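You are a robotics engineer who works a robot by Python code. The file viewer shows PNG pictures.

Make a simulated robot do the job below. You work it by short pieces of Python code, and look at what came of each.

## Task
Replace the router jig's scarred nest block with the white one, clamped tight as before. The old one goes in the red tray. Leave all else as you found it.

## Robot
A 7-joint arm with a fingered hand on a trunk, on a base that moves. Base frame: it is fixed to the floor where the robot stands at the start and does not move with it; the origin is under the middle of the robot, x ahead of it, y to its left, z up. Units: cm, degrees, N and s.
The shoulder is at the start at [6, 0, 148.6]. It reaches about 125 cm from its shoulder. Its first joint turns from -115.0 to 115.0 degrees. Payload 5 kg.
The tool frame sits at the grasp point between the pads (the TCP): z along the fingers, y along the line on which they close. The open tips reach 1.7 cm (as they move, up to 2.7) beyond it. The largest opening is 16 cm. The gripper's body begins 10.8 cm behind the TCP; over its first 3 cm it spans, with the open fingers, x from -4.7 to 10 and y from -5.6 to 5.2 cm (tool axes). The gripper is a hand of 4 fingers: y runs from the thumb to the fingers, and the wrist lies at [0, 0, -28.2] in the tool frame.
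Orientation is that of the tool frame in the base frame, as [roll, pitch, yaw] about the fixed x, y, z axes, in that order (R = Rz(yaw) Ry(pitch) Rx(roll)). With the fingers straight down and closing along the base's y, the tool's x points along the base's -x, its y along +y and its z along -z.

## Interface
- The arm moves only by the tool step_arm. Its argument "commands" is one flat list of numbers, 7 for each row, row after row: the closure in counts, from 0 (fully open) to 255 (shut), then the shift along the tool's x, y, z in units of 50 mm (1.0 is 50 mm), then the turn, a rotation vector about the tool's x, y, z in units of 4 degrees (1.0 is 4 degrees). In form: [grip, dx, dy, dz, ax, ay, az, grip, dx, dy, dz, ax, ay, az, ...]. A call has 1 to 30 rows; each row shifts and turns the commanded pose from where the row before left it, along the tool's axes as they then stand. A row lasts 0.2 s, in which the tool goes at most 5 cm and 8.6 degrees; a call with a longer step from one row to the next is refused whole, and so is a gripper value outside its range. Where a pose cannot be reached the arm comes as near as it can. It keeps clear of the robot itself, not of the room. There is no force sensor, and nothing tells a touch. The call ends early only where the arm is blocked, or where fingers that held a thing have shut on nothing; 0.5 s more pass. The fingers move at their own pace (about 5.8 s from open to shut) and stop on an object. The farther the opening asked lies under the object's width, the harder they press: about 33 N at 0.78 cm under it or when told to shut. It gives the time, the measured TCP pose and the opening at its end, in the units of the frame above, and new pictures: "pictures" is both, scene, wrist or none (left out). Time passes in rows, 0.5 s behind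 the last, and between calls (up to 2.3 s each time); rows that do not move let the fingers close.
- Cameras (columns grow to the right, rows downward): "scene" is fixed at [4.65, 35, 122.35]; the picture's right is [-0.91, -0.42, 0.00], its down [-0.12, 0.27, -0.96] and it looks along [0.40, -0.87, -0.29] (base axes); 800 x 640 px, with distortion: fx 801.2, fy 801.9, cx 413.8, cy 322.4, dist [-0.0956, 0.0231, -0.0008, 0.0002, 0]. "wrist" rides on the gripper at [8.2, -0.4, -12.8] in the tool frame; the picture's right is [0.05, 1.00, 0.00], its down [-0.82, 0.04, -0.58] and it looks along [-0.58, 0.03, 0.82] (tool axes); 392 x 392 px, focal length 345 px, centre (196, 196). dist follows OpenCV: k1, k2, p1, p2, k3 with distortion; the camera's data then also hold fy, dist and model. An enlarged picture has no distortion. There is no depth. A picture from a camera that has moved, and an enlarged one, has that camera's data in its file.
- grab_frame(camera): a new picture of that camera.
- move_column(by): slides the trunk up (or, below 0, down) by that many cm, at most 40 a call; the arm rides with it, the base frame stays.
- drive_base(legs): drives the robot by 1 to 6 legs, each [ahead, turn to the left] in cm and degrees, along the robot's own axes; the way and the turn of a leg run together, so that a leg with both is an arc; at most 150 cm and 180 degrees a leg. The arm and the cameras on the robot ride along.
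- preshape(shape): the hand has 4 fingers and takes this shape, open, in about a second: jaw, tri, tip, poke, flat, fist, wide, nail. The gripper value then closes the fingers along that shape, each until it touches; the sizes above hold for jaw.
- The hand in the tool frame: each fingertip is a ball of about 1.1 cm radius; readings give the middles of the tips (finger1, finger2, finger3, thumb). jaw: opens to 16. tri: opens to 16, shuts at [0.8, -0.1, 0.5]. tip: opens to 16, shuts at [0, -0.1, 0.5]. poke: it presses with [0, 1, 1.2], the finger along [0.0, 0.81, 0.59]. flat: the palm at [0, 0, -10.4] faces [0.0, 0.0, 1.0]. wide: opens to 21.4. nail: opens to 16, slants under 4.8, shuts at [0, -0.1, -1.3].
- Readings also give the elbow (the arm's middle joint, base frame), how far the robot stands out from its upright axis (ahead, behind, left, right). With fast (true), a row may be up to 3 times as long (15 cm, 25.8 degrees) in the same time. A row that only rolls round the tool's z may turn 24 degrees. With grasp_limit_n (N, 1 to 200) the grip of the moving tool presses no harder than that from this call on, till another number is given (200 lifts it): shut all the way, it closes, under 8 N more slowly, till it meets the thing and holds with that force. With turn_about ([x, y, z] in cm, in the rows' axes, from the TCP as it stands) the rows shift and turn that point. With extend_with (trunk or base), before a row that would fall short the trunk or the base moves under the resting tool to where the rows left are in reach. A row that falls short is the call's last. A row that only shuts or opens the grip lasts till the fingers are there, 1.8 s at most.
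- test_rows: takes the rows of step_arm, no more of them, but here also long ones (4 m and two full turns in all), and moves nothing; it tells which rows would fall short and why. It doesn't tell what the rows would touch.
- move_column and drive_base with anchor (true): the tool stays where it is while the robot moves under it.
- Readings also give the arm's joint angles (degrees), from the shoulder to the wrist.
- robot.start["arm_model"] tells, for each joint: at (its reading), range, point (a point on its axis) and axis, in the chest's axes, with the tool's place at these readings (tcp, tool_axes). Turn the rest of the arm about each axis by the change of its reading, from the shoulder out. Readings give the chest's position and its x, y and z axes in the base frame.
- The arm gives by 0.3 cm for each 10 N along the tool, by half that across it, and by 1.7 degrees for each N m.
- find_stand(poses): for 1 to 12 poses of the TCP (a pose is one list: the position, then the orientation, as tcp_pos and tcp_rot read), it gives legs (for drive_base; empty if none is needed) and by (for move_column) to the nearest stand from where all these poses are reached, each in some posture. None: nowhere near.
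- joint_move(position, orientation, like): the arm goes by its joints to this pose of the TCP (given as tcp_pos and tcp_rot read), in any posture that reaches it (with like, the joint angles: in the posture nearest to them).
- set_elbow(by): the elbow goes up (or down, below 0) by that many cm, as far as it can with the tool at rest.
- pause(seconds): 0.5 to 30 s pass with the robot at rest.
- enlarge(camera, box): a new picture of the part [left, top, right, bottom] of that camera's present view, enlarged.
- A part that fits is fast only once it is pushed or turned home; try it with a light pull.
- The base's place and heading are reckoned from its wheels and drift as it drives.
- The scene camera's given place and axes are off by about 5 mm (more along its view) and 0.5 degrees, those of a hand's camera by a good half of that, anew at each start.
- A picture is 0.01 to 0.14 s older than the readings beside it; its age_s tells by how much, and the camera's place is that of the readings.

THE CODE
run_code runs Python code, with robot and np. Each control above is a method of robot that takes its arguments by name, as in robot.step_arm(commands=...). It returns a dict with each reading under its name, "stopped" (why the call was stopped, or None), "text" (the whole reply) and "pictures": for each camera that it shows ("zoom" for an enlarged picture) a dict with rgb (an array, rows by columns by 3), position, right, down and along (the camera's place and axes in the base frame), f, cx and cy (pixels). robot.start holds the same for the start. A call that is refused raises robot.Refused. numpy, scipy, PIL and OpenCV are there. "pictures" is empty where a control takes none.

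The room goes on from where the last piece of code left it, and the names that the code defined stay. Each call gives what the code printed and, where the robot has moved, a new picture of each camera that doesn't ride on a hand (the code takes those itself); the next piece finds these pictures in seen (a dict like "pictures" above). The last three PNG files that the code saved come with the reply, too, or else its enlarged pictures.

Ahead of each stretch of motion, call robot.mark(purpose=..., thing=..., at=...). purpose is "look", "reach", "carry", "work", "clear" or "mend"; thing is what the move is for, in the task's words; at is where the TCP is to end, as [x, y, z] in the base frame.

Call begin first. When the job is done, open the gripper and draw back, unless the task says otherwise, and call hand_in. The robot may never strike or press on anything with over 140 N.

Request:
begin()

```text
The code runs in /workdir/runs/start0.
t: 0.0
tcp_pos: [8.86, -55.23, 112.44]
tcp_rot: [180.0, -0.1, 179.9]
opening: 16.01
shape: jaw
fingertips: [[3.01, 9.03, 0.63], [-0.02, 9.03, 0.63], [-2.98, 8.94, 0.79], [-0.01, -9.19, 0.48]]
joint angles: [71.4, 43.5, -18.7, 119.7, 35.7, 22.2, 151.2]
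elbow: [16.73, -35.77, 182.01]
trunk travel left (down, up): [-84.1, 14.9]
robot x, y, heading: [0.42, -0.0, -0.0]
stands out: [31.0, 31.0, 35.0, 66.0]
chest position: [-0.07, 0.0, 148.75]
chest axes: [[1.0, 0.0, 0.0], [0.0, 1.0, 0.0002], [0.0, -0.0002, 1.0]]
at 0 s; pictures: scene
```

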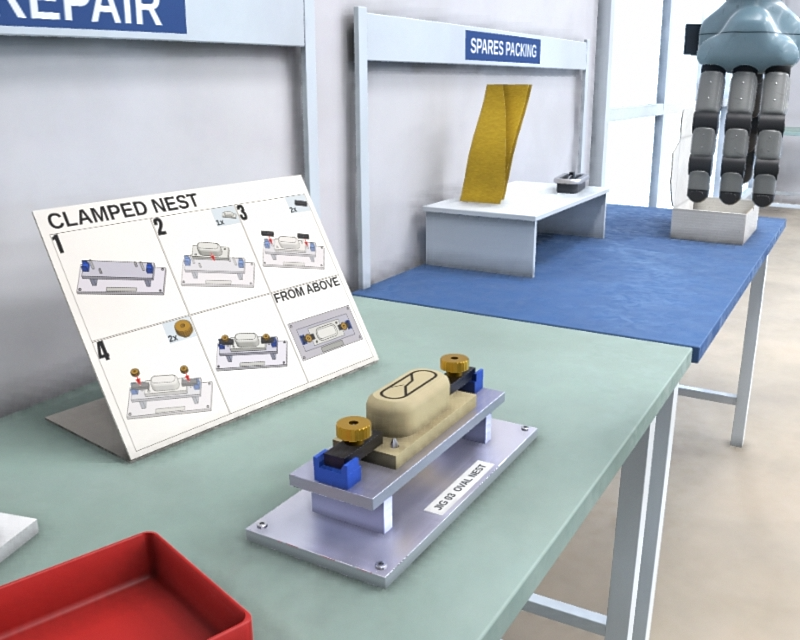

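```python
import numpy as np, json
from PIL import Image
print({k:v for k,v in robot.start.items() if k not in('pictures',)})
def save(p,name):
    Image.fromarray(np.asarray(p['rgb']).astype('uint8')).save(name)
def zoom(cam,box,name):
    r=robot.enlarge(camera=cam,box=box); p=r['pictures']['zoom']; save(p,name); return p
z1=zoom('scene',[30,170,390,460],'card.png')
z2=zoom('scene',[280,330,540,540],'jig.png')
w=robot.grab_frame(camera='wrist')['pictures']['wrist']; save(w,'w.png')
print({k:v for k,v in z2.items() if k!='rgb'}, z2['rgb'].shape)
```

```text
{'stopped': None, 'text': 't: 0.0\ntcp_pos: [8.86, -55.23, 112.44]\ntcp_rot: [180.0, -0.1, 179.9]\nopening: 16.01\nshape: jaw\nfingertips: [[3.01, 9.03, 0.63], [-0.02, 9.03, 0.63], [-2.98, 8.94, 0.79], [-0.01, -9.19, 0.48]]\njoint angles: [71.4, 43.5, -18.7, 119.7, 35.7, 22.2, 151.2]\nelbow: [16.73, -35.77, 182.01]\ntrunk travel left (down, up): [-84.1, 14.9]\nrobot x, y, heading: [0.42, -0.0, -0.0]\nstands out: [31.0, 31.0, 35.0, 66.0]\nchest position: [-0.07, 0.0, 148.75]\nchest axes: [[1.0, 0.0, 0.0], [0.0, 1.0, 0.0002], [0.0, -0.0002, 1.0]]', 't': 0.0, 'tcp_pos': [8.86, -55.23, 112.44], 'tcp_rot': [180.0, -0.1, 179.9], 'opening': 16.01, 'shape': 'jaw', 'fingertips': [[3.01, 9.03, 0.63], [-0.02, 9.03, 0.63], [-2.98, 8.94, 0.79], [-0.01, -9.19, 0.48]], 'joint angles': [71.4, 43.5, -18.7, 119.7, 35.7, 22.2, 151.2], 'elbow': [16.73, -35.77, 182.01], 'trunk travel left (down, up)': [-84.1, 14.9], 'robot x, y, heading': [0.42, -0.0, -0.0], 'stands out': [31.0, 31.0, 35.0, 66.0], 'chest position': [-0.07, 0.0, 148.75], 'chest axes': [[1.0, 0.0, 0.0], [0.0, 1.0, 0.0002], [0.0, -0.0002, 1.0]], 'arm_model': {'at': [71.43, 43.51, -18.69, 119.68, 35.67, 22.24, 151.2], 'range': [[-112.0, 112.0], [-18.0, 155.0], [-147.0, 147.0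], [2.0, 147.0], [-164.0, 164.0], [-115.0, 115.0], [-172.0, 172.0]], 'point': [[6.0, 0.03, -9.99], [6.0, 0.03, 0.01], [9.28, -9.74, 10.87], [16.58, -35.8, 33.4], [14.53, -44.75, 21.08], [8.81, -55.14, -7.92], [8.81, -55.14, -14.92]], 'axis': [[0.0, -0.0002, -1.0], [0.9479, 0.3185, 0.0], [0.2192, -0.6524, 0.7254], [0.972, 0.0813, -0.2206], [-0.1824, -0.3316, -0.9256], [0.8761, -0.4821, 0.0001], [0.0001, 0.0, -1.0]], 'slides': [False, False, False, False, False, False, False], 'tcp': [8.82, -55.14, -36.09], 'tool_axes': [[-1.0, 0.0004, -0.0001], [0.0004, 1.0, 0.0], [0.0001, 0.0, -1.0]]}}
{'position': array([  4.65,  35.  , 122.35]), 'right': array([-0.9073, -0.4204,  0.    ]), 'down': array([-0.123 ,  0.2654, -0.9563]), 'along': array([ 0.4021, -0.8676, -0.2925]), 'f': 2418.4, 'cx': 411.6, 'cy': -23.1, 'age_s': 0.097} (640, 800, 3)
at 0 s; pictures: card.png, jig.png, w.png
```

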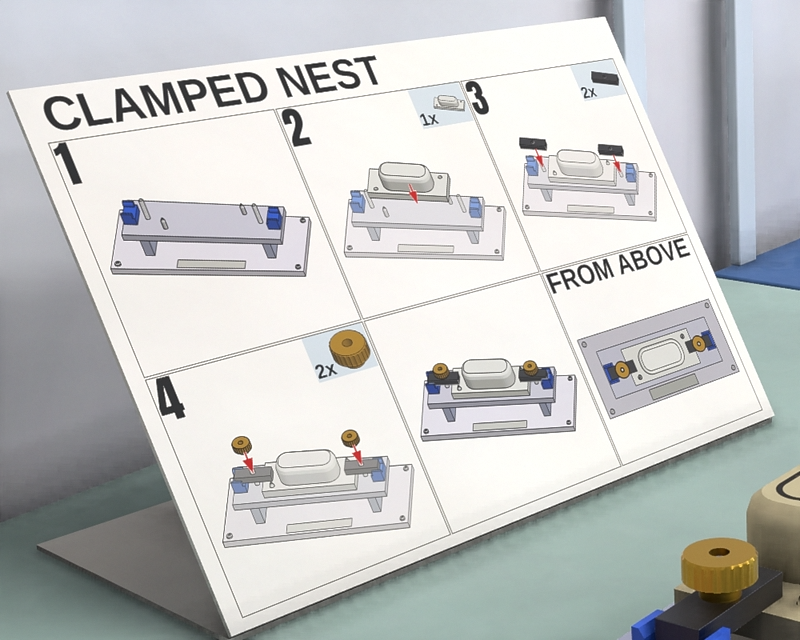

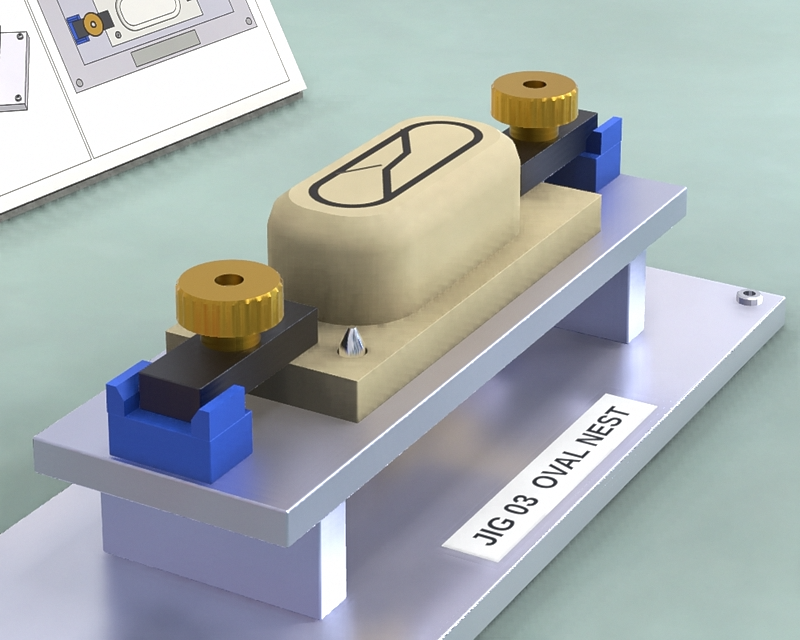

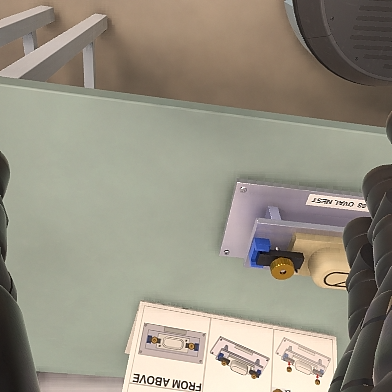

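```python
a=zoom('scene',[60,220,190,324],'a.png')
b=zoom('scene',[160,190,340,310],'b.png')
c=zoom('scene',[100,310,240,430],'c.png')
```

```text
at 0 s; pictures: a.png, b.png, c.png
```

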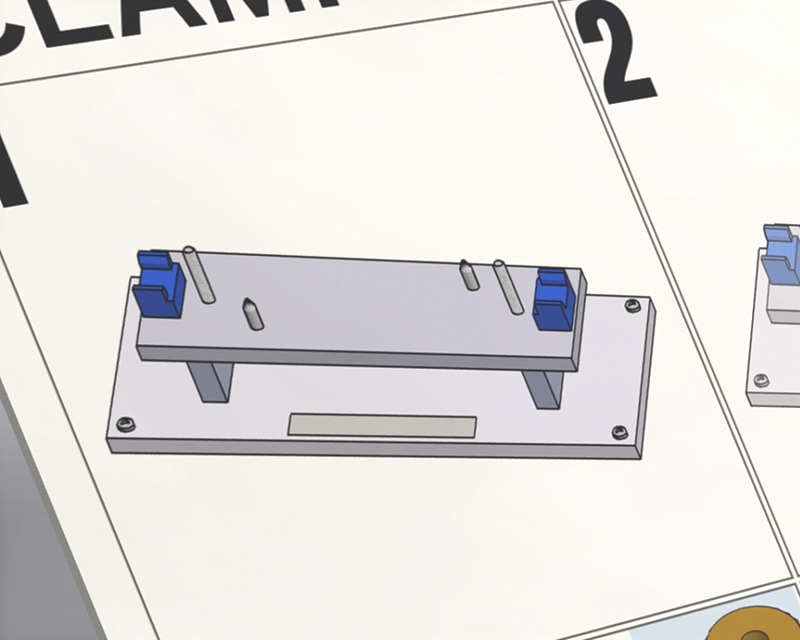

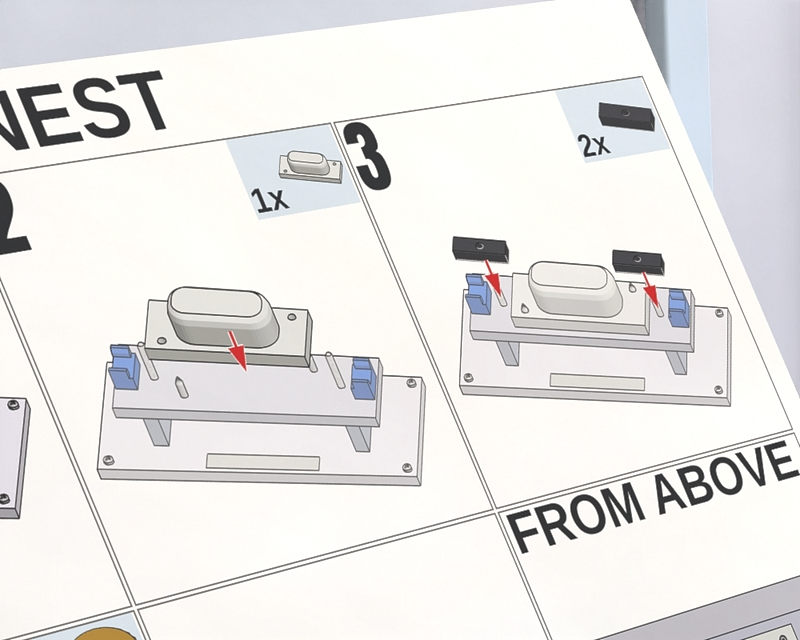

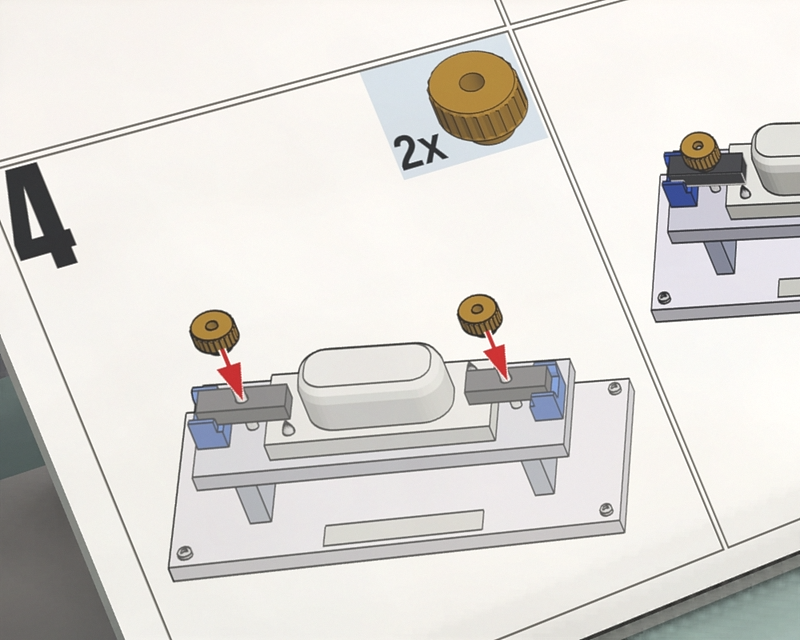

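```python
a=zoom('scene',[210,280,370,390],'a.png')
zn=zoom('scene',[295,395,428,501],'b.png')
zf=zoom('scene',[395,335,528,441],'c.png')
for p in (zn,zf): print({k:v for k,v in p.items() if k!='rgb'})
print({k:v for k,v in w.items() if k!='rgb'})
print({k:v for k,v in robot.start['pictures']['scene'].items() if k!='rgb'})
```

```text
{'position': array([  4.65,  35.  , 122.35]), 'right': array([-0.9073, -0.4204,  0.    ]), 'down': array([-0.123 ,  0.2654, -0.9563]), 'along': array([ 0.4021, -0.8676, -0.2925]), 'f': 4785.8, 'cx': 714.7, 'cy': -433.9, 'age_s': 0.097}
{'position': array([  4.65,  35.  , 122.35]), 'right': array([-0.9073, -0.4204,  0.    ]), 'down': array([-0.123 ,  0.2654, -0.9563]), 'along': array([ 0.4021, -0.8676, -0.2925]), 'f': 4800.6, 'cx': 112.7, 'cy': -74.4, 'age_s': 0.097}
{'position': array([  0.69, -55.76, 125.22]), 'right': array([-5.250e-02,  9.986e-01,  2.000e-04]), 'down': array([0.8149, 0.0428, 0.5779]), 'along': array([ 0.5771,  0.0305, -0.8161]), 'f': 344.9, 'cx': 196.0, 'cy': 196.0, 'age_s': 0.023}
{'position': array([  4.65,  35.  , 122.35]), 'right': array([-0.9073, -0.4204,  0.    ]), 'down': array([-0.123 ,  0.2654, -0.9563]), 'along': array([ 0.4021, -0.8676, -0.2925]), 'f': 801.2, 'cx': 413.8, 'cy': 322.4, 'fy': 801.9, 'dist': array([-0.0956,  0.0231, -0.0008,  0.0002,  0.    ]), 'model': 'radial', 'age_s': 0.097}
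at 0 s; pictures: a.png, b.png, c.png
```

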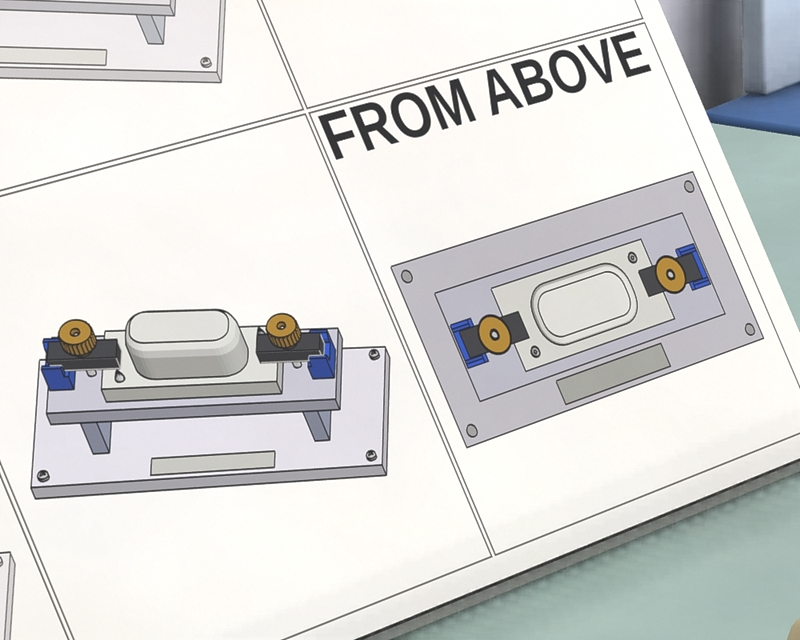

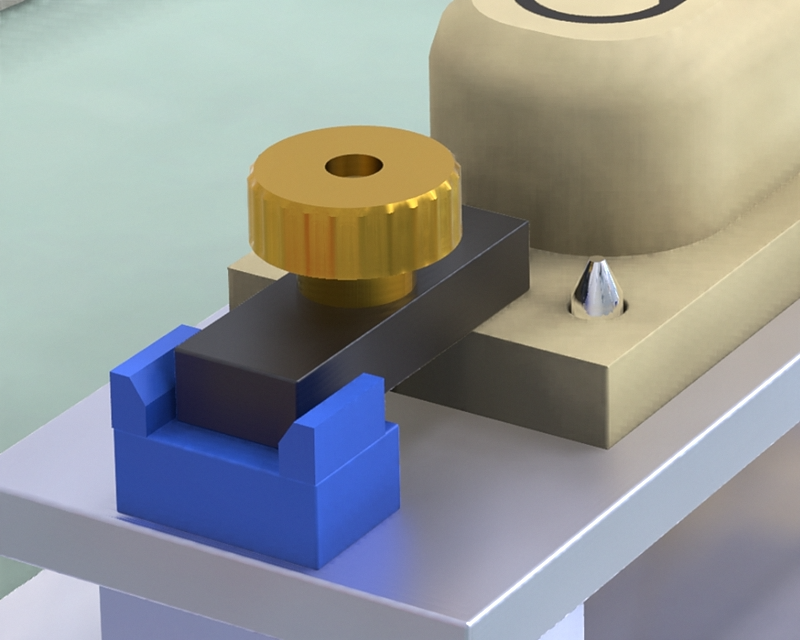

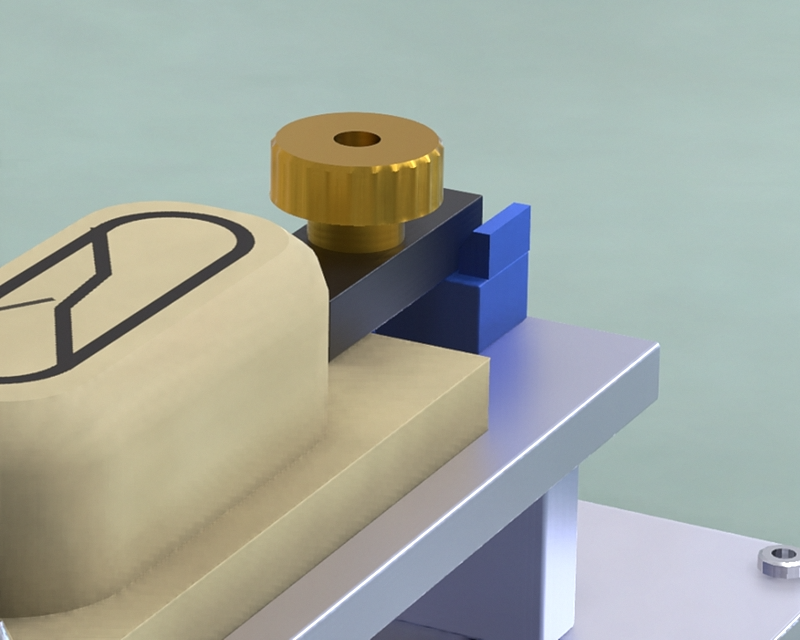

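```python
wz=zoom('wrist',[200,165,370,301],'a.png')
print({k:v for k,v in wz.items() if k!='rgb'},wz['rgb'].shape)
zl=zoom('scene',[0,440,260,640],'b.png')
zj=zoom('scene',[235,345,545,593],'c.png')
for p in (zl,zj): print({k:v for k,v in p.items() if k!='rgb'})
```

```text
{'position': array([  0.69, -55.76, 125.22]), 'right': array([-5.250e-02,  9.986e-01,  2.000e-04]), 'down': array([0.8149, 0.0428, 0.5779]), 'along': array([ 0.5771,  0.0305, -0.8161]), 'f': 795.2, 'cx': -9.2, 'cy': 110.7, 'age_s': 0.023} (392, 392, 3)
{'position': array([  4.65,  35.  , 122.35]), 'right': array([-0.9073, -0.4204,  0.    ]), 'down': array([-0.123 ,  0.2654, -0.9563]), 'along': array([ 0.4021, -0.8676, -0.2925]), 'f': 2319.0, 'cx': 1247.6, 'cy': -329.9, 'age_s': 0.097}
{'position': array([  4.65,  35.  , 122.35]), 'right': array([-0.9073, -0.4204,  0.    ]), 'down': array([-0.123 ,  0.2654, -0.9563]), 'along': array([ 0.4021, -0.8676, -0.2925]), 'f': 2031.8, 'cx': 461.7, 'cy': -57.3, 'age_s': 0.097}
at 0 s; pictures: a.png, b.png, c.png
```

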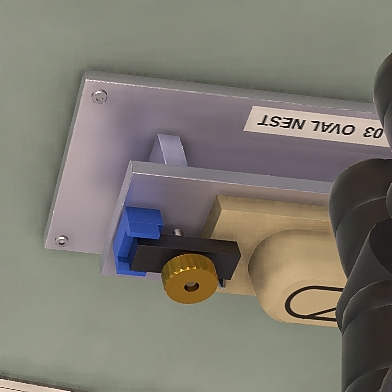

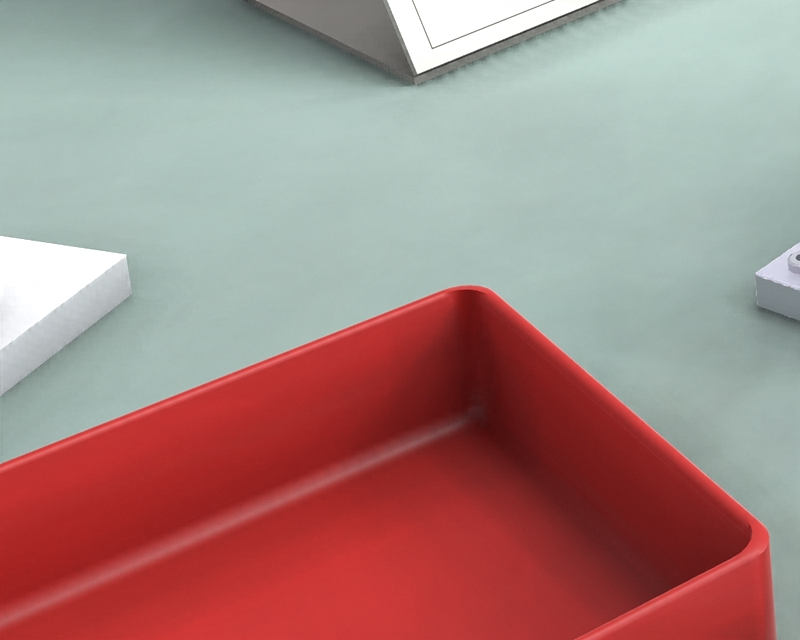

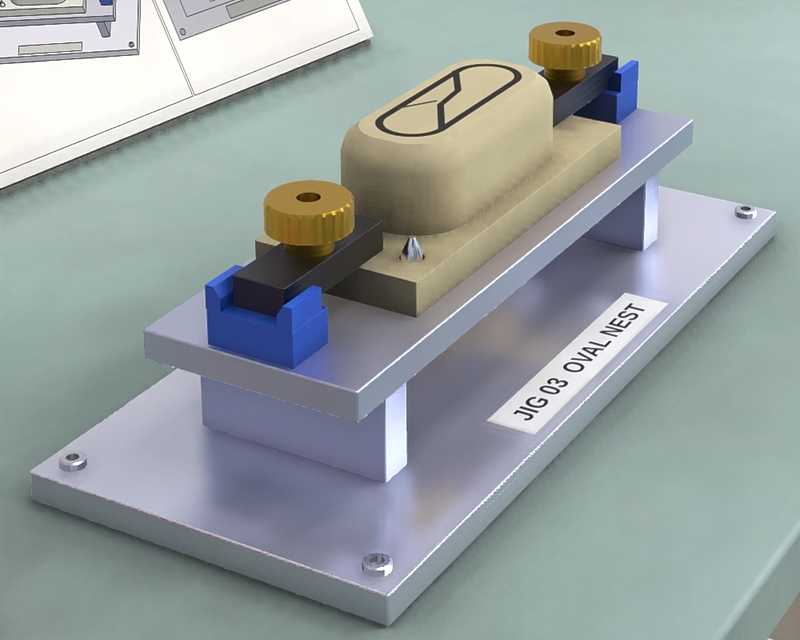

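```python
from scipy.spatial.transform import Rotation as Rot
import cv2
np.set_printoptions(precision=2,suppress=True)
def ray(p,u,v):
    x=(u-p['cx'])/p['f']; y=(v-p['cy'])/p.get('fy',p['f'])
    if 'dist' in p:
        K=np.array([[p['f'],0,p['cx']],[0,p['fy'],p['cy']],[0,0,1]])
        x,y=cv2.undistortPoints(np.array([[[u,v]]],float),K,np.array(p['dist']))[0,0]
    d=np.array(p['along'])+x*np.array(p['right'])+y*np.array(p['down'])
    return np.array(p['position'],float),d/np.linalg.norm(d)
def tri(*rs):
    A=np.zeros((3,3));b=np.zeros(3)
    for o,d in rs:
        M=np.eye(3)-np.outer(d,d);A+=M;b+=M@o
    P=np.linalg.solve(A,b)
    return P,[round(float(np.linalg.norm(np.cross(P-o,d))),2) for o,d in rs]
def onz(p,u,v,z):
    o,d=ray(p,u,v); return o+d*(z-o[2])/d[2]
def proj(p,P):
    q=np.array(P,float)-p['position']; zc=q@p['along']
    x=(q@p['right'])/zc; y=(q@p['down'])/zc
    if 'dist' in p:
        k1,k2,p1,p2,k3=p['dist']; r2=x*x+y*y; s=1+k1*r2+k2*r2*r2
        x,y=x*s+2*p1*x*y+p2*(r2+2*x*x), y*s+p1*(r2+2*y*y)+2*p2*x*y
    return np.stack([p['cx']+p['f']*x,p['cy']+p.get('fy',p['f'])*y],-1)
for n,a,b in [('nut',(191.5,286),(565.5,33)),('screw',(99,96),(745,210)),('basecorner',(85,79),(776,212)),('plate',(131,172),(693,120)),('flange',(219,208),(621,126))]:
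    print(n,tri(ray(wz,*a),ray(zj,*b)))
```

```text
nut (array([ 35.46, -42.09,  92.95]), [0.05, 0.05])
screw (array([ 28.62, -47.43,  83.65]), [0.02, 0.02])
basecorner (array([ 27.49, -48.43,  83.39]), [0.03, 0.03])
plate (array([ 30.76, -45.74,  88.36]), [0.05, 0.05])
flange (array([ 32.17, -40.43,  89.76]), [0.0, 0.0])
at 0 s; pictures: none, as the robot has not moved
```

```python
S0=robot.start['pictures']['scene']
print('near nut',onz(zn,354,165.5,92.95),'far',onz(zf,357,138.5,92.95))
print('nut edges',onz(zn,248,172,92.85),onz(zn,461,172,92.85))
for n,uv,z in [('base nf',(388,597),83.39),('base nb',(30,472),83.39),('plate nf',(358,393),88.36),('plate nb',(144,329),88.36),('flange nf',(416,283),89.76),('flange nb',(255,240),89.76),('base nf bottom',(388,627),82.2)]:
    print(n,onz(zj,*uv,z))
for n,uv,z in [('white corner top',(127,254),83.6),('white bot',(131,293),82.2),('white edge',(0,347),83.6),('white edge2',(0,236),83.6),('tray c1',(475,286),86),('tray c2',(768,535),86),('tray e',(0,465),86),('tray bottom c',(478,415),82.5),('card corner',(415,84),82.2)]:
    print(n,onz(zl,*uv,z))
for n,uv in [('table corner',(692,348)),('table edge',(497,630)),('card r',(380,362)),('card back',(45,418)),('table back',(353,296))]:
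    print(n,onz(S0,*uv,82.2))
```

```text
near nut [ 37.1  -22.24  92.95] far [ 35.42 -42.01  92.95]
nut edges [ 38.53 -21.56  92.85] [ 35.65 -22.9   92.85]
base nf [ 30.31 -14.76  83.39]
base nb [ 45.14 -16.01  83.39]
plate nf [ 33.03 -18.05  88.36]
plate nb [ 41.96 -18.85  88.36]
flange nf [ 33.59 -23.58  89.76]
flange nb [ 40.55 -24.24  89.76]
base nf bottom [ 30.36 -14.84  82.2 ]
white corner top [63.47 -8.43 83.6 ]
white bot [63.55 -8.4  82.2 ]
white edge [62.56 -3.23 83.6 ]
white edge2 [68.04 -7.49 83.6 ]
tray c1 [49.33 -8.7  86.  ]
tray c2 [35.1  -3.17 86.  ]
tray e [54.35  2.74 86.  ]
tray bottom c [48.75 -7.72 82.5 ]
card corner [ 65.84 -23.02  82.2 ]
table corner [ 14.51 -89.95  82.2 ]
table edge [ 20.25 -13.79  82.2 ]
card r [ 55.98 -63.88  82.2 ]
card back [ 84.52 -27.54  82.2 ]
table back [ 77.73 -94.9   82.2 ]
at 0 s; pictures: none, as the robot has not moved
```

```python
NA=np.array([37.10,-22.24]);NB=np.array([35.42,-42.01])
C=(NA+NB)/2; U=(NA-NB)/np.linalg.norm(NA-NB); V=np.array([U[1],-U[0]])
print(C,U,V,np.degrees(np.arctan2(V[1],V[0])))
def J(P): return np.array([(P[:2]-C)@U,(P[:2]-C)@V,P[2]])
def W(u,v,z): return np.array([*(C+u*U+v*V),z])
def onv(p,a,b,v):
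    o,d=ray(p,a,b); t=(v-(o[:2]-C)@V)/(d[:2]@V); return o+t*d
def onu(p,a,b,u):
    o,d=ray(p,a,b); t=(u-(o[:2]-C)@U)/(d[:2]@U); return o+t*d
print('flange corner',J(onz(zn,608,366,89.76)))
uf=J(onz(zn,608,366,89.76))[0]
print('flange bottom',J(onu(zn,608,447,uf)), 'flange back',J(onz(zn,228,266,89.76)))
s=J(onz(zn,529,289,89.76));print('strap inner bottom',s,'top',J(onu(zn,529,222,s[0])))
zt=J(onu(zn,529,222,s[0]))[2]
print('strap outer top',J(onz(zn,297,381,zt)),J(onz(zn,175,348,zt)))
print('far strap outer top',J(onz(zf,482,196,zt)))
ph=J(onz(zn,598,306,89.76));print('pin hole',ph,J(onz(zn,568,306,89.76)),J(onz(zn,629,306,89.76)),'tip',J(onu(zn,597,258,ph[0])))
print('hub bottom edges',J(onz(zn,299,284,zt)),J(onz(zn,413,284,zt)))
print('nut head low',J(onu(zn,355,234,9.92)),'top',J(onu(zn,354,165.5,9.92)), 'hole',J(onz(zn,325,165.5,92.95)),J(onz(zn,383,165.5,92.95)))
h=J(onz(zn,318,568,88.36));print('heel bottom',h,J(onz(zn,117,512,88.36)),J(onz(zn,400,506,88.36)),'seat',J(onu(zn,317,484,h[0])),'cheek',J(onu(zn,314,428,h[0])))
print('cheek inner',J(onu(zn,279,441,h[0])),J(onu(zn,146,403,h[0])))
print('far flange',J(onz(zf,489,357,89.76)))
for z in (93.2,93.5,93.8,94.1):
    print(z,'oval ring ends',J(onz(z2,333,206,z)),J(onz(z2,460,121,z)))
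print('oval foot',J(onz(zn,529,247,89.76)),J(onz(zn,620,255,89.76)),J(onz(zn,790,185,89.76)))
```

```text
[ 36.26 -32.12] [0.08 1.  ] [ 1.   -0.08] -4.8571681186658555
flange corner [ 8.23 -3.37 89.76]
flange bottom [ 8.23 -3.36 88.41] flange back [ 8.21  3.62 89.76]
strap inner bottom [ 6.57 -0.94 89.76] top [ 6.57 -0.95 90.9 ]
strap outer top [12.83 -0.91 90.9 ] [12.84  1.25 90.9 ]
far strap outer top [-13.35  -0.94  90.9 ]
pin hole [ 6.55 -2.18 89.76] [ 6.78 -1.78 89.76] [ 6.31 -2.6  89.76] tip [ 6.55 -2.17 90.57]
hub bottom edges [10.16  0.89 90.9 ] [ 9.31 -0.6  90.9 ]
nut head low [ 9.92  0.01 91.83] top [ 9.92  0.   92.95] hole [10.13  0.38 92.95] [ 9.71 -0.37 92.95]
heel bottom [13.42 -1.6  88.36] [13.5   1.92 88.36] [11.28 -1.6  88.36] seat [13.42 -1.62 89.71] cheek [13.42 -1.6  90.59]
cheek inner [13.42 -0.98 90.23] [13.42  1.37 90.24]
far flange [-8.69 -3.34 89.76]
93.2 oval ring ends [ 4.08 -0.   93.2 ] [-4.62  0.2  93.2 ]
93.5 oval ring ends [ 4.69 -0.38 93.5 ] [-3.92 -0.19 93.5 ]
93.8 oval ring ends [ 5.31 -0.77 93.8 ] [-3.21 -0.57 93.8 ]
94.1 oval ring ends [ 5.93 -1.15 94.1 ] [-2.5  -0.96 94.1 ]
oval foot [ 5.27 -0.13 89.76] [ 4.8  -1.54 89.76] [ 1.14 -2.59 89.76]
at 0 s; pictures: none, as the robot has not moved
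```

```python
from scipy.spatial.transform import Slerp
def RY(yaw): return Rot.from_euler('xyz',[180,0,yaw],degrees=True)
def G(op): return float(np.clip(255*(1-op/16.0),0,255))
class St: pass
st=St(); st.p=np.array(robot.start['tcp_pos'],float); st.R=Rot.from_euler('xyz',robot.start['tcp_rot'],degrees=True); st.g=0.; st.yaw=180.; st.last=robot.start
LOG=[]
def show(r,tips=True):
    print('t',r['t'],'tcp',r['tcp_pos'],r['tcp_rot'],'cmd',st.p,round(st.yaw,1),'open',r['opening'],'stop',r['stopped'])
    if tips: print('  J',r['joint angles'],'tips',r['fingertips'])
def mkrows(poses,p=None,R=None):
    p=st.p.copy() if p is None else p; R=st.R if R is None else R; rows=[]
    for P,Q,g in poses:
        d=R.inv().apply(P-p)/5.0; a=np.degrees((R.inv()*Q).as_rotvec())/4.0
        rows.append([float(g)]+[round(float(x),6) for x in (*d,*a)]); p,R=P,Q
    return rows
def send(poses,**kw):
    r=None
    for i in range(0,len(poses),30):
        ch=poses[i:i+30]; rows=mkrows(ch)
        k=dict(kw)
        if i+30<len(poses): k.pop('pictures',None)
        r=robot.step_arm(commands=sum(rows,[]),**k)
        st.p,st.R,st.g=np.array(ch[-1][0],float),ch[-1][1],ch[-1][2]; st.last=r; LOG.append((st.p.copy(),st.yaw,r))
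        if r['stopped']:
            print('STOPPED',r['text']); raise RuntimeError('stopped')
    return r
def plan(wps,v=4.0,w=8.2,blend=2.0,acc=1.3,vend=None):
    """wps: (pos,yaw,grip or None). Rounded corners, eased speed. Returns poses."""
    pts=[np.array([*st.p,st.yaw,st.g])]
    for P,y,g in wps: pts.append(np.array([*P,y,pts[-1][4] if g is None else g],float))
    dense=[pts[0]]
    for i in range(1,len(pts)):
        a,b=dense[-1],pts[i]
        if i<len(pts)-1:
            c=pts[i+1]; l1=np.linalg.norm((b-pts[i-1])[:3]); l2=np.linalg.norm((c-b)[:3])
            b1=b+(pts[i-1]-b)*min(0.5,blend/max(l1,1e-6)); b2=b+(c-b)*min(0.5,blend/max(l2,1e-6))
            dense+=[a+(b1-a)*t for t in np.linspace(0,1,60)[1:]]
            dense+=[(1-t)**2*b1+2*t*(1-t)*b+t*t*b2 for t in np.linspace(0,1,40)[1:]]
        else: dense+=[a+(b-a)*t for t in np.linspace(0,1,60)[1:]]
    D=np.array(dense); dd=np.diff(D,axis=0)
    s=np.r_[0,np.cumsum(np.maximum(np.maximum(np.linalg.norm(dd[:,:3],axis=1)/v,abs(dd[:,3])/w),1e-9))]
    n=1
    while True:
        k=np.arange(n); pr=np.minimum(1,np.minimum((k+1)/3.0,(n-k)/3.5))
        if pr.sum()>=s[-1]: break
        n+=1
    ss=np.cumsum(pr)/pr.sum()*s[-1]
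    X=np.stack([np.interp(ss,s,D[:,j]) for j in range(5)],1)
    return [(x[:3],RY(x[3]),x[4]) for x in X],pts[-1][3]
def go(wps,v=4.0,w=8.2,blend=2.0,grip=None,hold=0,**kw):
    poses,y=plan(wps,v,w,blend)
    if grip is not None: poses=[(P,Q,grip) for P,Q,g in poses]
    poses+= [poses[-1]]*hold
    st.yaw=y
    r=send(poses,**kw); show(r); return r
def test(wps,**k):
    poses,y=plan(wps,**k); step=int(np.ceil(len(poses)/29)); poses=poses[::-1][::step][::-1]
    print(robot.test_rows(commands=sum(mkrows(poses),[]))['text'])
def grip(g,n=1,**kw):
    r=send([(st.p,st.R,g)]*n,**kw); show(r); return r
def zat(cam,P,size,name):
    p=robot.grab_frame(camera=cam)['pictures'][cam]; u,v=proj(p,P); H,Wd=p['rgb'].shape[:2]
    w_=size; h_=size*H/Wd
    l=int(np.clip(u-w_/2,0,Wd-w_)); t=int(np.clip(v-h_/2,0,H-h_))
    return zoom(cam,[l,t,int(l+w_),int(t+h_)],name)
YA=265.14
tgt=[NB[0],NB[1],97.5]
test([(tgt,YA,None)])
robot.mark(purpose='reach',thing='far thumb nut of the jig',at=[NB[0],NB[1],91.9])
r=robot.preshape(shape='tip'); show(r)
r=go([([NB[0],NB[1],103],YA,None),(tgt,YA,None)],blend=4,grip=G(5.0),pictures='wrist')
w1=r['pictures']['wrist']; save(w1,'a.png')
s1=zat('scene',[NB[0],NB[1],98],300,'b.png')
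```

```text
every row is in reach
fingertips at the last pose, as now bent (base frame): [[26.2, -44.1, 97.0], [26.4, -41.1, 97.0], [26.7, -38.1, 97.0], [44.6, -42.6, 97.3]]
t 0.9 tcp [8.86, -55.23, 112.44] [180.0, -0.1, 179.9] cmd [  8.86 -55.23 112.44] 180.0 open 16.01 stop None
  J [71.4, 43.5, -18.7, 119.7, 35.7, 22.3, 151.2] tips [[3.01, 12.2, -1.31], [-0.02, 9.03, 0.63], [-3.06, 12.13, -1.33], [-0.01, -9.32, 0.38]]
t 4.2 tcp [35.29, -41.97, 97.69] [179.9, 0.0, -94.6] cmd [ 35.42 -42.01  97.5 ] 265.1 open 4.93 stop None
  J [54.2, 57.8, -0.9, 119.3, 15.9, 3.0, 114.0] tips [[3.05, 11.62, -0.67], [-0.01, 3.42, 0.61], [-2.98, 11.92, -1.02], [-0.1, -3.89, 0.46]]
at 4 s; pictures: scene, a.png, b.png
```

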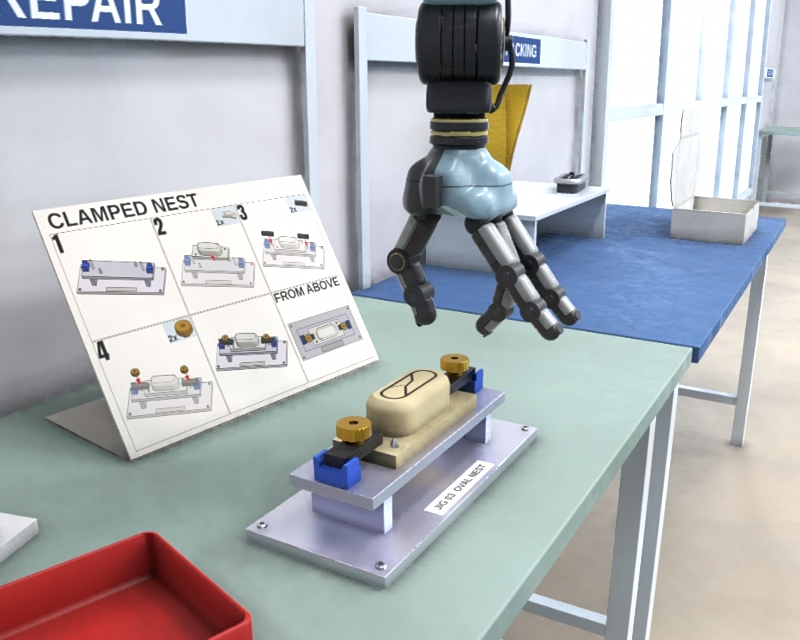

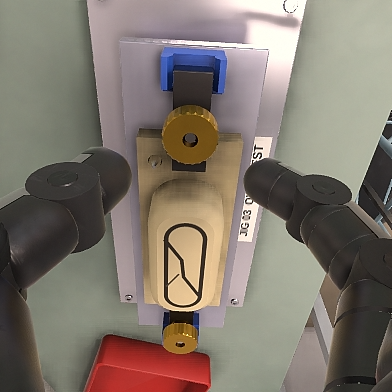

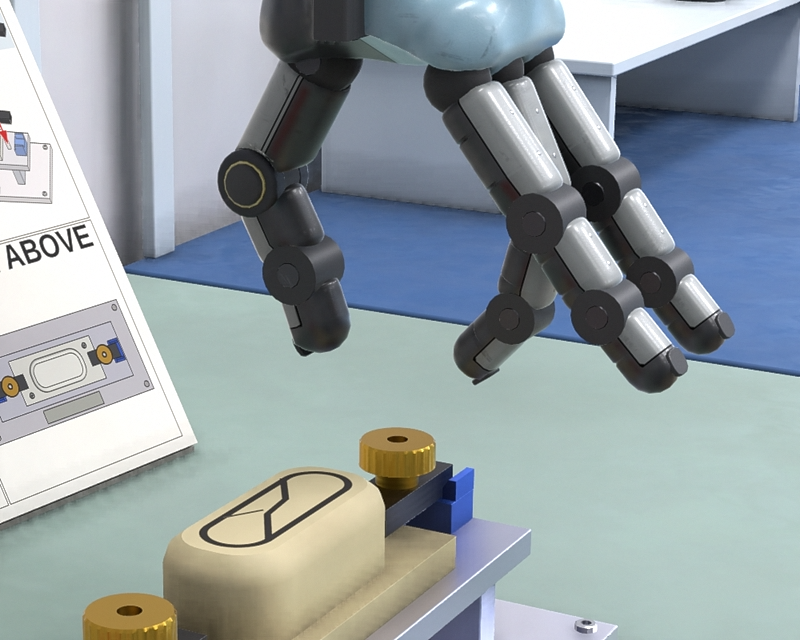

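```python
def mosaic(cam,box,scale=4):
    base=robot.grab_frame(camera=cam)['pictures'][cam]; H,Wd=base['rgb'].shape[:2]
    l,t,r_,b=box; tw=int(Wd/scale); th=int(H/scale)
    f=base['f']*scale; cx=(base['cx']-l)*scale; cy=(base['cy']-t)*scale
    out=np.zeros((int((b-t)*scale),int((r_-l)*scale),3),np.uint8)
    xs=np.linspace(l,max(l,r_-tw),int(np.ceil((r_-l-tw)/(tw-4)))+1).astype(int); ys=np.linspace(t,max(t,b-th),int(np.ceil((b-t-th)/(th-4)))+1).astype(int)
    for y in ys:
        for x in xs:
            p=robot.enlarge(camera=cam,box=[int(x),int(y),int(x+tw),int(y+th)])['pictures']['zoom']
            k=f/p['f']; M=np.array([[k,0,cx-k*p['cx']+0.5*k-0.5],[0,k,cy-k*p['cy']+0.5*k-0.5]])
            im=cv2.warpAffine(np.asarray(p['rgb']).astype('uint8'),M,out.shape[1::-1],flags=cv2.INTER_CUBIC,borderMode=cv2.BORDER_REPLICATE)
            m=cv2.warpAffine(np.ones(p['rgb'].shape[:2],np.uint8),M,out.shape[1::-1],flags=cv2.INTER_NEAREST)>0
            out[m]=im[m]
    q={k:np.array(base[k],float) for k in('position','right','down','along')}; q.update(f=f,cx=cx,cy=cy,rgb=out,cam=cam,tcp=np.array(st.last['tcp_pos']),rot=np.array(st.last['tcp_rot']),tips=np.array(st.last['fingertips']))
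    return q
m1=mosaic('wrist',[80,20,290,210],4); save(m1,'a.png')
m2=mosaic('wrist',[100,220,272,392],4); save(m2,'b.png')
s2=zat('scene',[NB[0],NB[1],95],134,'c.png')
def T2W(r,q): return np.array(r['tcp_pos'])+Rot.from_euler('xyz',r['tcp_rot'],degrees=True).apply(q)
tipsW=T2W(r,np.array(r['fingertips']))
print(proj(m1,tipsW[[1,3]]),proj(s2,tipsW[[1,3]]),proj(m1,[*NB,92.95]),proj(m2,[*NA,92.95]))
r_h1=r
```

```text
[[780.28 632.62]
 [130.34 617.84]] [[583.17 243.57]
 [220.38 179.81]] [466.81 457.48] [335.55 486.09]
at 4 s; pictures: a.png, b.png, c.png
```

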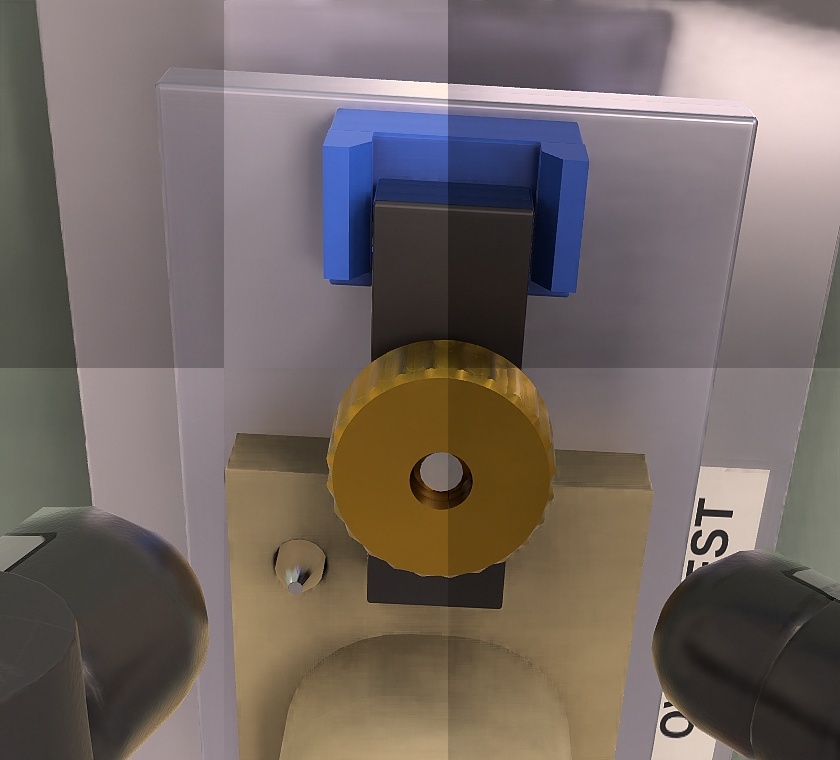

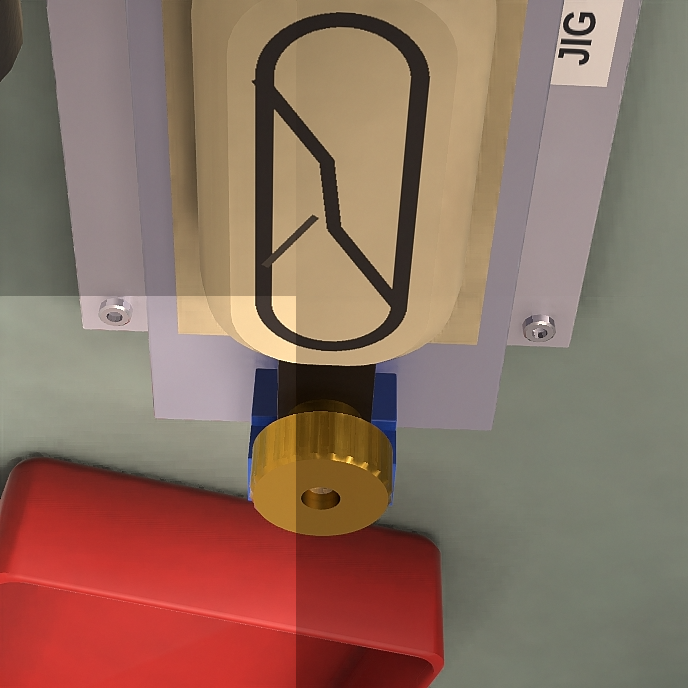

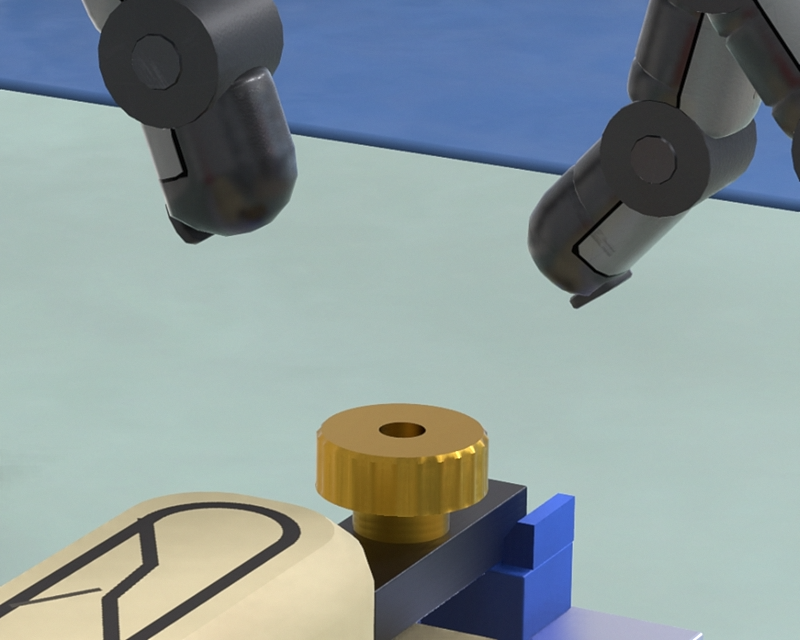

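```python
from scipy.optimize import least_squares
P0=dict(cx=36.3,cy=-32.2,yaw=-4.86,Lb=17,Wb=7.5,zb=83.4,us=15.8,vs=6.3,zs=83.7,Lp=14,Wp=4.5,zp=88.36,Lf=8.5,Wf=3.5,zf=89.76,un=10,zn=92.95,up=6.8,vp=2.3,up2=6.8,vp2=2.3,zpin=90.55)
def jigpt(P,n):
    k,s=n.split('_'); su=1 if s[0]=='n' else -1; sv=(-1 if s[1]=='f' else 1) if len(s)>1 else 0
    if k=='base': q=(su*P['Lb'],sv*P['Wb'],P['zb'])
    elif k=='screw': q=(su*P['us'],sv*P['vs'],P['zs'])
    elif k=='plate': q=(su*P['Lp'],sv*P['Wp'],P['zp'])
    elif k=='flange': q=(su*P['Lf'],sv*P['Wf'],P['zf'])
    elif k=='nut': q=(su*P['un'],0,P['zn'])
    elif k=='stud': q=(su*P['un'],0,P['zstud'])
    elif k=='pin': q=(P['up'],-P['vp'],P['zpin']) if su>0 else (-P['up2'],P['vp2'],P['zpin'])
    return JW(P,*q)
def JW(P,u,v,z):
    a=np.radians(P['yaw']); return np.array([P['cx']+v*np.cos(a)-u*np.sin(a),P['cy']+v*np.sin(a)+u*np.cos(a),z])
def adj(p,e):
    B=np.stack([p['right'],p['down'],p['along']],1).astype(float); q=dict(p)
    q['position']=np.array(p['position'])+B@e[:3]; B2=B@Rot.from_rotvec(np.radians(e[3:6])).as_matrix()
    q['right'],q['down'],q['along']=B2.T; return q
OBS=[('s',None,zj,dict(base_nf=(388,597),base_nb=(30,472),base_ff=(776,212),screw_nf=(377,561),screw_nb=(73,458),screw_ff=(745,210),plate_nf=(358,393),plate_nb=(144,329),plate_ff=(693,120))),
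('s',None,zn,dict(flange_nf=(608,366),flange_nb=(228,266),nut_n=(354,165.5),pin_n=(597,258),plate_nf=(469,626))),
('s',None,zf,dict(flange_ff=(489,357),nut_f=(357,138.5),plate_ff=(659,343),screw_ff=(783,555))),
('w',0,wz,dict(nut_f=(191.5,286),screw_ff=(99,96),screw_fb=(61,241),base_ff=(85,79),base_fb=(45,248),plate_ff=(131,172),plate_fb=(102,275),flange_ff=(219,208))),
('w',1,m1,dict(nut_f=(441.5,480.5),plate_fb=(157,83),plate_ff=(757,118),flange_fb=(226,468),flange_ff=(653,489),pin_f=(295,587))),
('w',1,m2,dict(nut_n=(320.5,498),plate_nb=(155,417),plate_nf=(493,430),flange_nb=(178,333),flange_nf=(478,345),base_nb=(83,329),base_nf=(569,347),screw_nb=(114,316),screw_nf=(539,332)))]
KN=[('s',s2,tipsW[1],(584,241),6),('s',s2,tipsW[3],(231,170),9),('w',m1,tipsW[1],(745,637),9),('w',m1,tipsW[3],(100,615),12)]
def ba(verbose=True):
    global PJ,ES,EW,EV
    keys=list(P0); nv=1+max(o[1] for o in OBS if o[1] is not None)
    def un(x): return dict(zip(keys,x)),x[len(keys):len(keys)+6],x[len(keys)+6:len(keys)+12],x[len(keys)+12:].reshape(nv,6)
    def res(x):
        P,es,ew,ev=un(x); R=[]
        for c,k,p,d in OBS:
            q=adj(p,es) if c=='s' else adj(adj(p,ew),ev[k])
            for n,uv in d.items(): R+=list((proj(q,jigpt(P,n))-uv)/1.3)
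        for c,p,X,uv,s in KN: R+=list((proj(adj(p,es if c=='s' else ew),X)-uv)/s)
        R+=list(es/[.4,.4,.7,.4,.4,.4])+list(ew/[.25,.25,.35,.25,.25,.25])+list((ev/[.04,.04,.04,.08,.08,.08]).ravel())
        R+=[(P[k]-P0[k])/5 for k in keys]
        return np.array(R)
    s=least_squares(res,np.r_[[P0[k] for k in keys],np.zeros(12+6*nv)],loss='soft_l1',f_scale=2)
    PJ,ES,EW,EV=un(s.x); sd=np.sqrt(np.diag(np.linalg.inv(s.jac.T@s.jac)))
    print({k:(round(float(PJ[k]),2),round(float(e),2)) for k,e in zip(keys,sd)}); print(ES,EW,'\n',EV,'rms',np.sqrt(np.mean(s.fun**2)))
    if verbose: print(s.fun[:-len(keys)].round(1))
ba()
print(jigpt(PJ,'nut_f'),jigpt(PJ,'nut_n'))
```

```text
{'cx': (36.21, 0.07), 'cy': (-31.84, 0.09), 'yaw': (-4.68, 0.17), 'Lb': (16.9, 0.09), 'Wb': (7.45, 0.04), 'zb': (83.43, 0.12), 'us': (15.82, 0.09), 'vs': (6.37, 0.04), 'zs': (83.75, 0.12), 'Lp': (13.89, 0.08), 'Wp': (4.45, 0.03), 'zp': (88.43, 0.1), 'Lf': (8.45, 0.05), 'Wf': (3.48, 0.02), 'zf': (89.88, 0.09), 'un': (9.93, 0.06), 'zn': (92.96, 0.09), 'up': (6.75, 3.75), 'vp': (2.28, 2.27), 'up2': (6.75, 1.23), 'vp2': (2.3, 0.23), 'zpin': (90.68, 2.07)}
[ 0.07  0.05 -0.43 -0.01 -0.12 -0.07] [ 0.4  -0.04  0.02  0.01 -0.06 -0.14] 
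 [[ 0.01  0.01 -0.   -0.02  0.01  0.02]
 [ 0.   -0.01  0.01  0.02 -0.02 -0.03]] rms 0.40597615288391004
[ 0.1 -0.1  0.1 -0.2 -0.2 -0.1  0.2  0.5 -0.  -0.1  0.3 -0.6 -0.5 -0.2
 -0.1  0.4 -0.1 -0.4 -0.5 -0.3 -0.2  0.3  0.9 -0.3 -0.   0.  -0.1  0.2
  0.5  0.1 -0.4 -0.2 -0.   0.1 -0.1  0.3 -0.3 -0.2 -0.1  1.   0.2  0.5
  0.1 -0.3 -0.9 -0.3  0.9 -0.4 -1.3 -0.6  1.6  0.8  0.3 -0.6 -0.5  0.2
  0.   0.3 -0.3 -0.2  0.6  0.3  0.  -0.   0.6 -0.1 -0.3  0.7 -0.9 -0.3
  0.4  0.2 -0.7 -0.7 -0.1  0.1 -0.  -0.2  0.4  0.2  0.3 -0.1  0.5 -0.1
 -0.6  0.7  0.2 -0.  -0.4  0.5  0.2  0.1 -0.6 -0.  -0.3 -0.2  1.6 -0.2
  0.1  0.  -0.2 -0.6  0.2  0.1 -0.1 -0.2  0.2  0.3  0.1 -0.3  0.1  0.3
 -0.2 -0.4]
[ 35.4  -41.74  92.96] [ 37.02 -21.94  92.96]
at 4 s; pictures: none, as the robot has not moved
```

```python
PRI=dict(un=(10,.03),Lf=(8.5,.03),Lb=(17,.05),Lp=(14,.05))
def ba(verbose=False):
    global PJ,ES,EW,EV
    keys=list(P0); nv=1+max(o[1] for o in OBS if o[1] is not None)
    def un(x): return dict(zip(keys,x)),x[len(keys):len(keys)+6],x[len(keys)+6:len(keys)+12],x[len(keys)+12:].reshape(nv,6)
    def res(x):
        P,es,ew,ev=un(x); R=[]
        for c,k,p,d in OBS:
            q=adj(p,es) if c=='s' else adj(adj(p,ew),ev[k])
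            for n,uv in d.items(): R+=list((proj(q,jigpt(P,n))-uv)/1.3)
        for c,p,X,uv,s in KN: R+=list((proj(adj(p,es if c=='s' else ew),X)-uv)/s)
        R+=list(es/[.4,.4,.7,.4,.4,.4])+list(ew/[.25,.25,.35,.25,.25,.25])+list((ev/[.04,.04,.04,.08,.08,.08]).ravel())
        R+=[(P[k]-m)/s for k,(m,s) in PRI.items()]+[(P['up']-P['up2'])/.3,(P['vp']-P['vp2'])/.3]
        R+=[(P[k]-P0[k])/5 for k in keys]
        return np.array(R)
    s=least_squares(res,np.r_[[P0[k] for k in keys],np.zeros(12+6*nv)],loss='soft_l1',f_scale=2)
    PJ,ES,EW,EV=un(s.x); sd=np.sqrt(np.diag(np.linalg.inv(s.jac.T@s.jac)))
    print({k:(round(float(PJ[k]),2),round(float(e),2)) for k,e in zip(keys,sd)}); print(ES,EW,'\n',EV,'rms',np.sqrt(np.mean(s.fun**2)))
    if verbose: print(s.fun[:-len(keys)].round(1))
ba()
NF=jigpt(PJ,'nut_f');NN=jigpt(PJ,'nut_n');print(NF,NN)
OFF=np.array([-0.1,0.03,0.19])   # measured minus commanded
zg=NF[2]-0.47+0.53
robot.mark(purpose='reach',thing='far thumb nut of the jig',at=[NF[0],NF[1],zg])
r=go([(np.array([NF[0],NF[1],zg+1.5])-OFF,224,None),(np.array([NF[0],NF[1],zg])-OFF,222,None)],v=1.2,blend=1,grip=G(4.6))
def look(P,sw=130,ss=134):
    global lw,ls
    lw=adj(zat('wrist',P,sw,'a.png'),EW); ls=adj(zat('scene',P,ss,'b.png'),ES)
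    k=2; lw['rgb']=cv2.resize(np.asarray(lw['rgb']).astype('uint8'),None,fx=k,fy=k,interpolation=cv2.INTER_CUBIC); lw['f']*=k; lw['cx']*=k; lw['cy']*=k; save(lw,'a.png')
    return lw,ls
look(NF,200)
tw=T2W(r,np.array(r['fingertips']))[[1,3]]
print(proj(lw,NF),proj(lw,tw),proj(ls,NF),proj(ls,tw))
```

```text
{'cx': (36.24, 0.07), 'cy': (-31.79, 0.08), 'yaw': (-4.68, 0.17), 'Lb': (17.0, 0.03), 'Wb': (7.49, 0.03), 'zb': (83.35, 0.1), 'us': (15.92, 0.04), 'vs': (6.41, 0.02), 'zs': (83.67, 0.09), 'Lp': (13.98, 0.03), 'Wp': (4.48, 0.02), 'zp': (88.38, 0.09), 'Lf': (8.5, 0.02), 'Wf': (3.5, 0.01), 'zf': (89.83, 0.09), 'un': (10.0, 0.02), 'zn': (92.93, 0.08), 'up': (6.81, 0.32), 'vp': (2.31, 0.19), 'up2': (6.8, 0.11), 'vp2': (2.32, 0.03), 'zpin': (90.64, 0.2)}
[ 0.01  0.07 -0.91  0.01 -0.11 -0.07] [ 0.38 -0.05 -0.07  0.01 -0.07 -0.15] 
 [[ 0.    0.   -0.01 -0.   -0.    0.02]
 [ 0.   -0.01  0.    0.01 -0.01 -0.03]] rms 0.4116214222775512
[ 35.43 -41.75  92.93] [ 37.06 -21.82  92.93]
t 6.5 tcp [35.4, -41.58, 93.01] [-180.0, 0.1, -137.9] cmd [ 35.53 -41.78  92.8 ] 222.0 open 4.55 stop None
  J [54.6, 63.3, -0.2, 116.4, 39.1, 0.4, 134.1] tips [[3.02, 12.47, -1.5], [-0.03, 3.28, 0.67], [-2.98, 12.24, -1.3], [-0.02, -3.52, 0.43]]
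[360.04 398.14] [[652.84 393.58]
 [ 64.88 375.88]] [408.03 315.79] [[466.12 408.88]
 [342.33 277.48]]
at 6 s; pictures: scene, b.png, a.png
```

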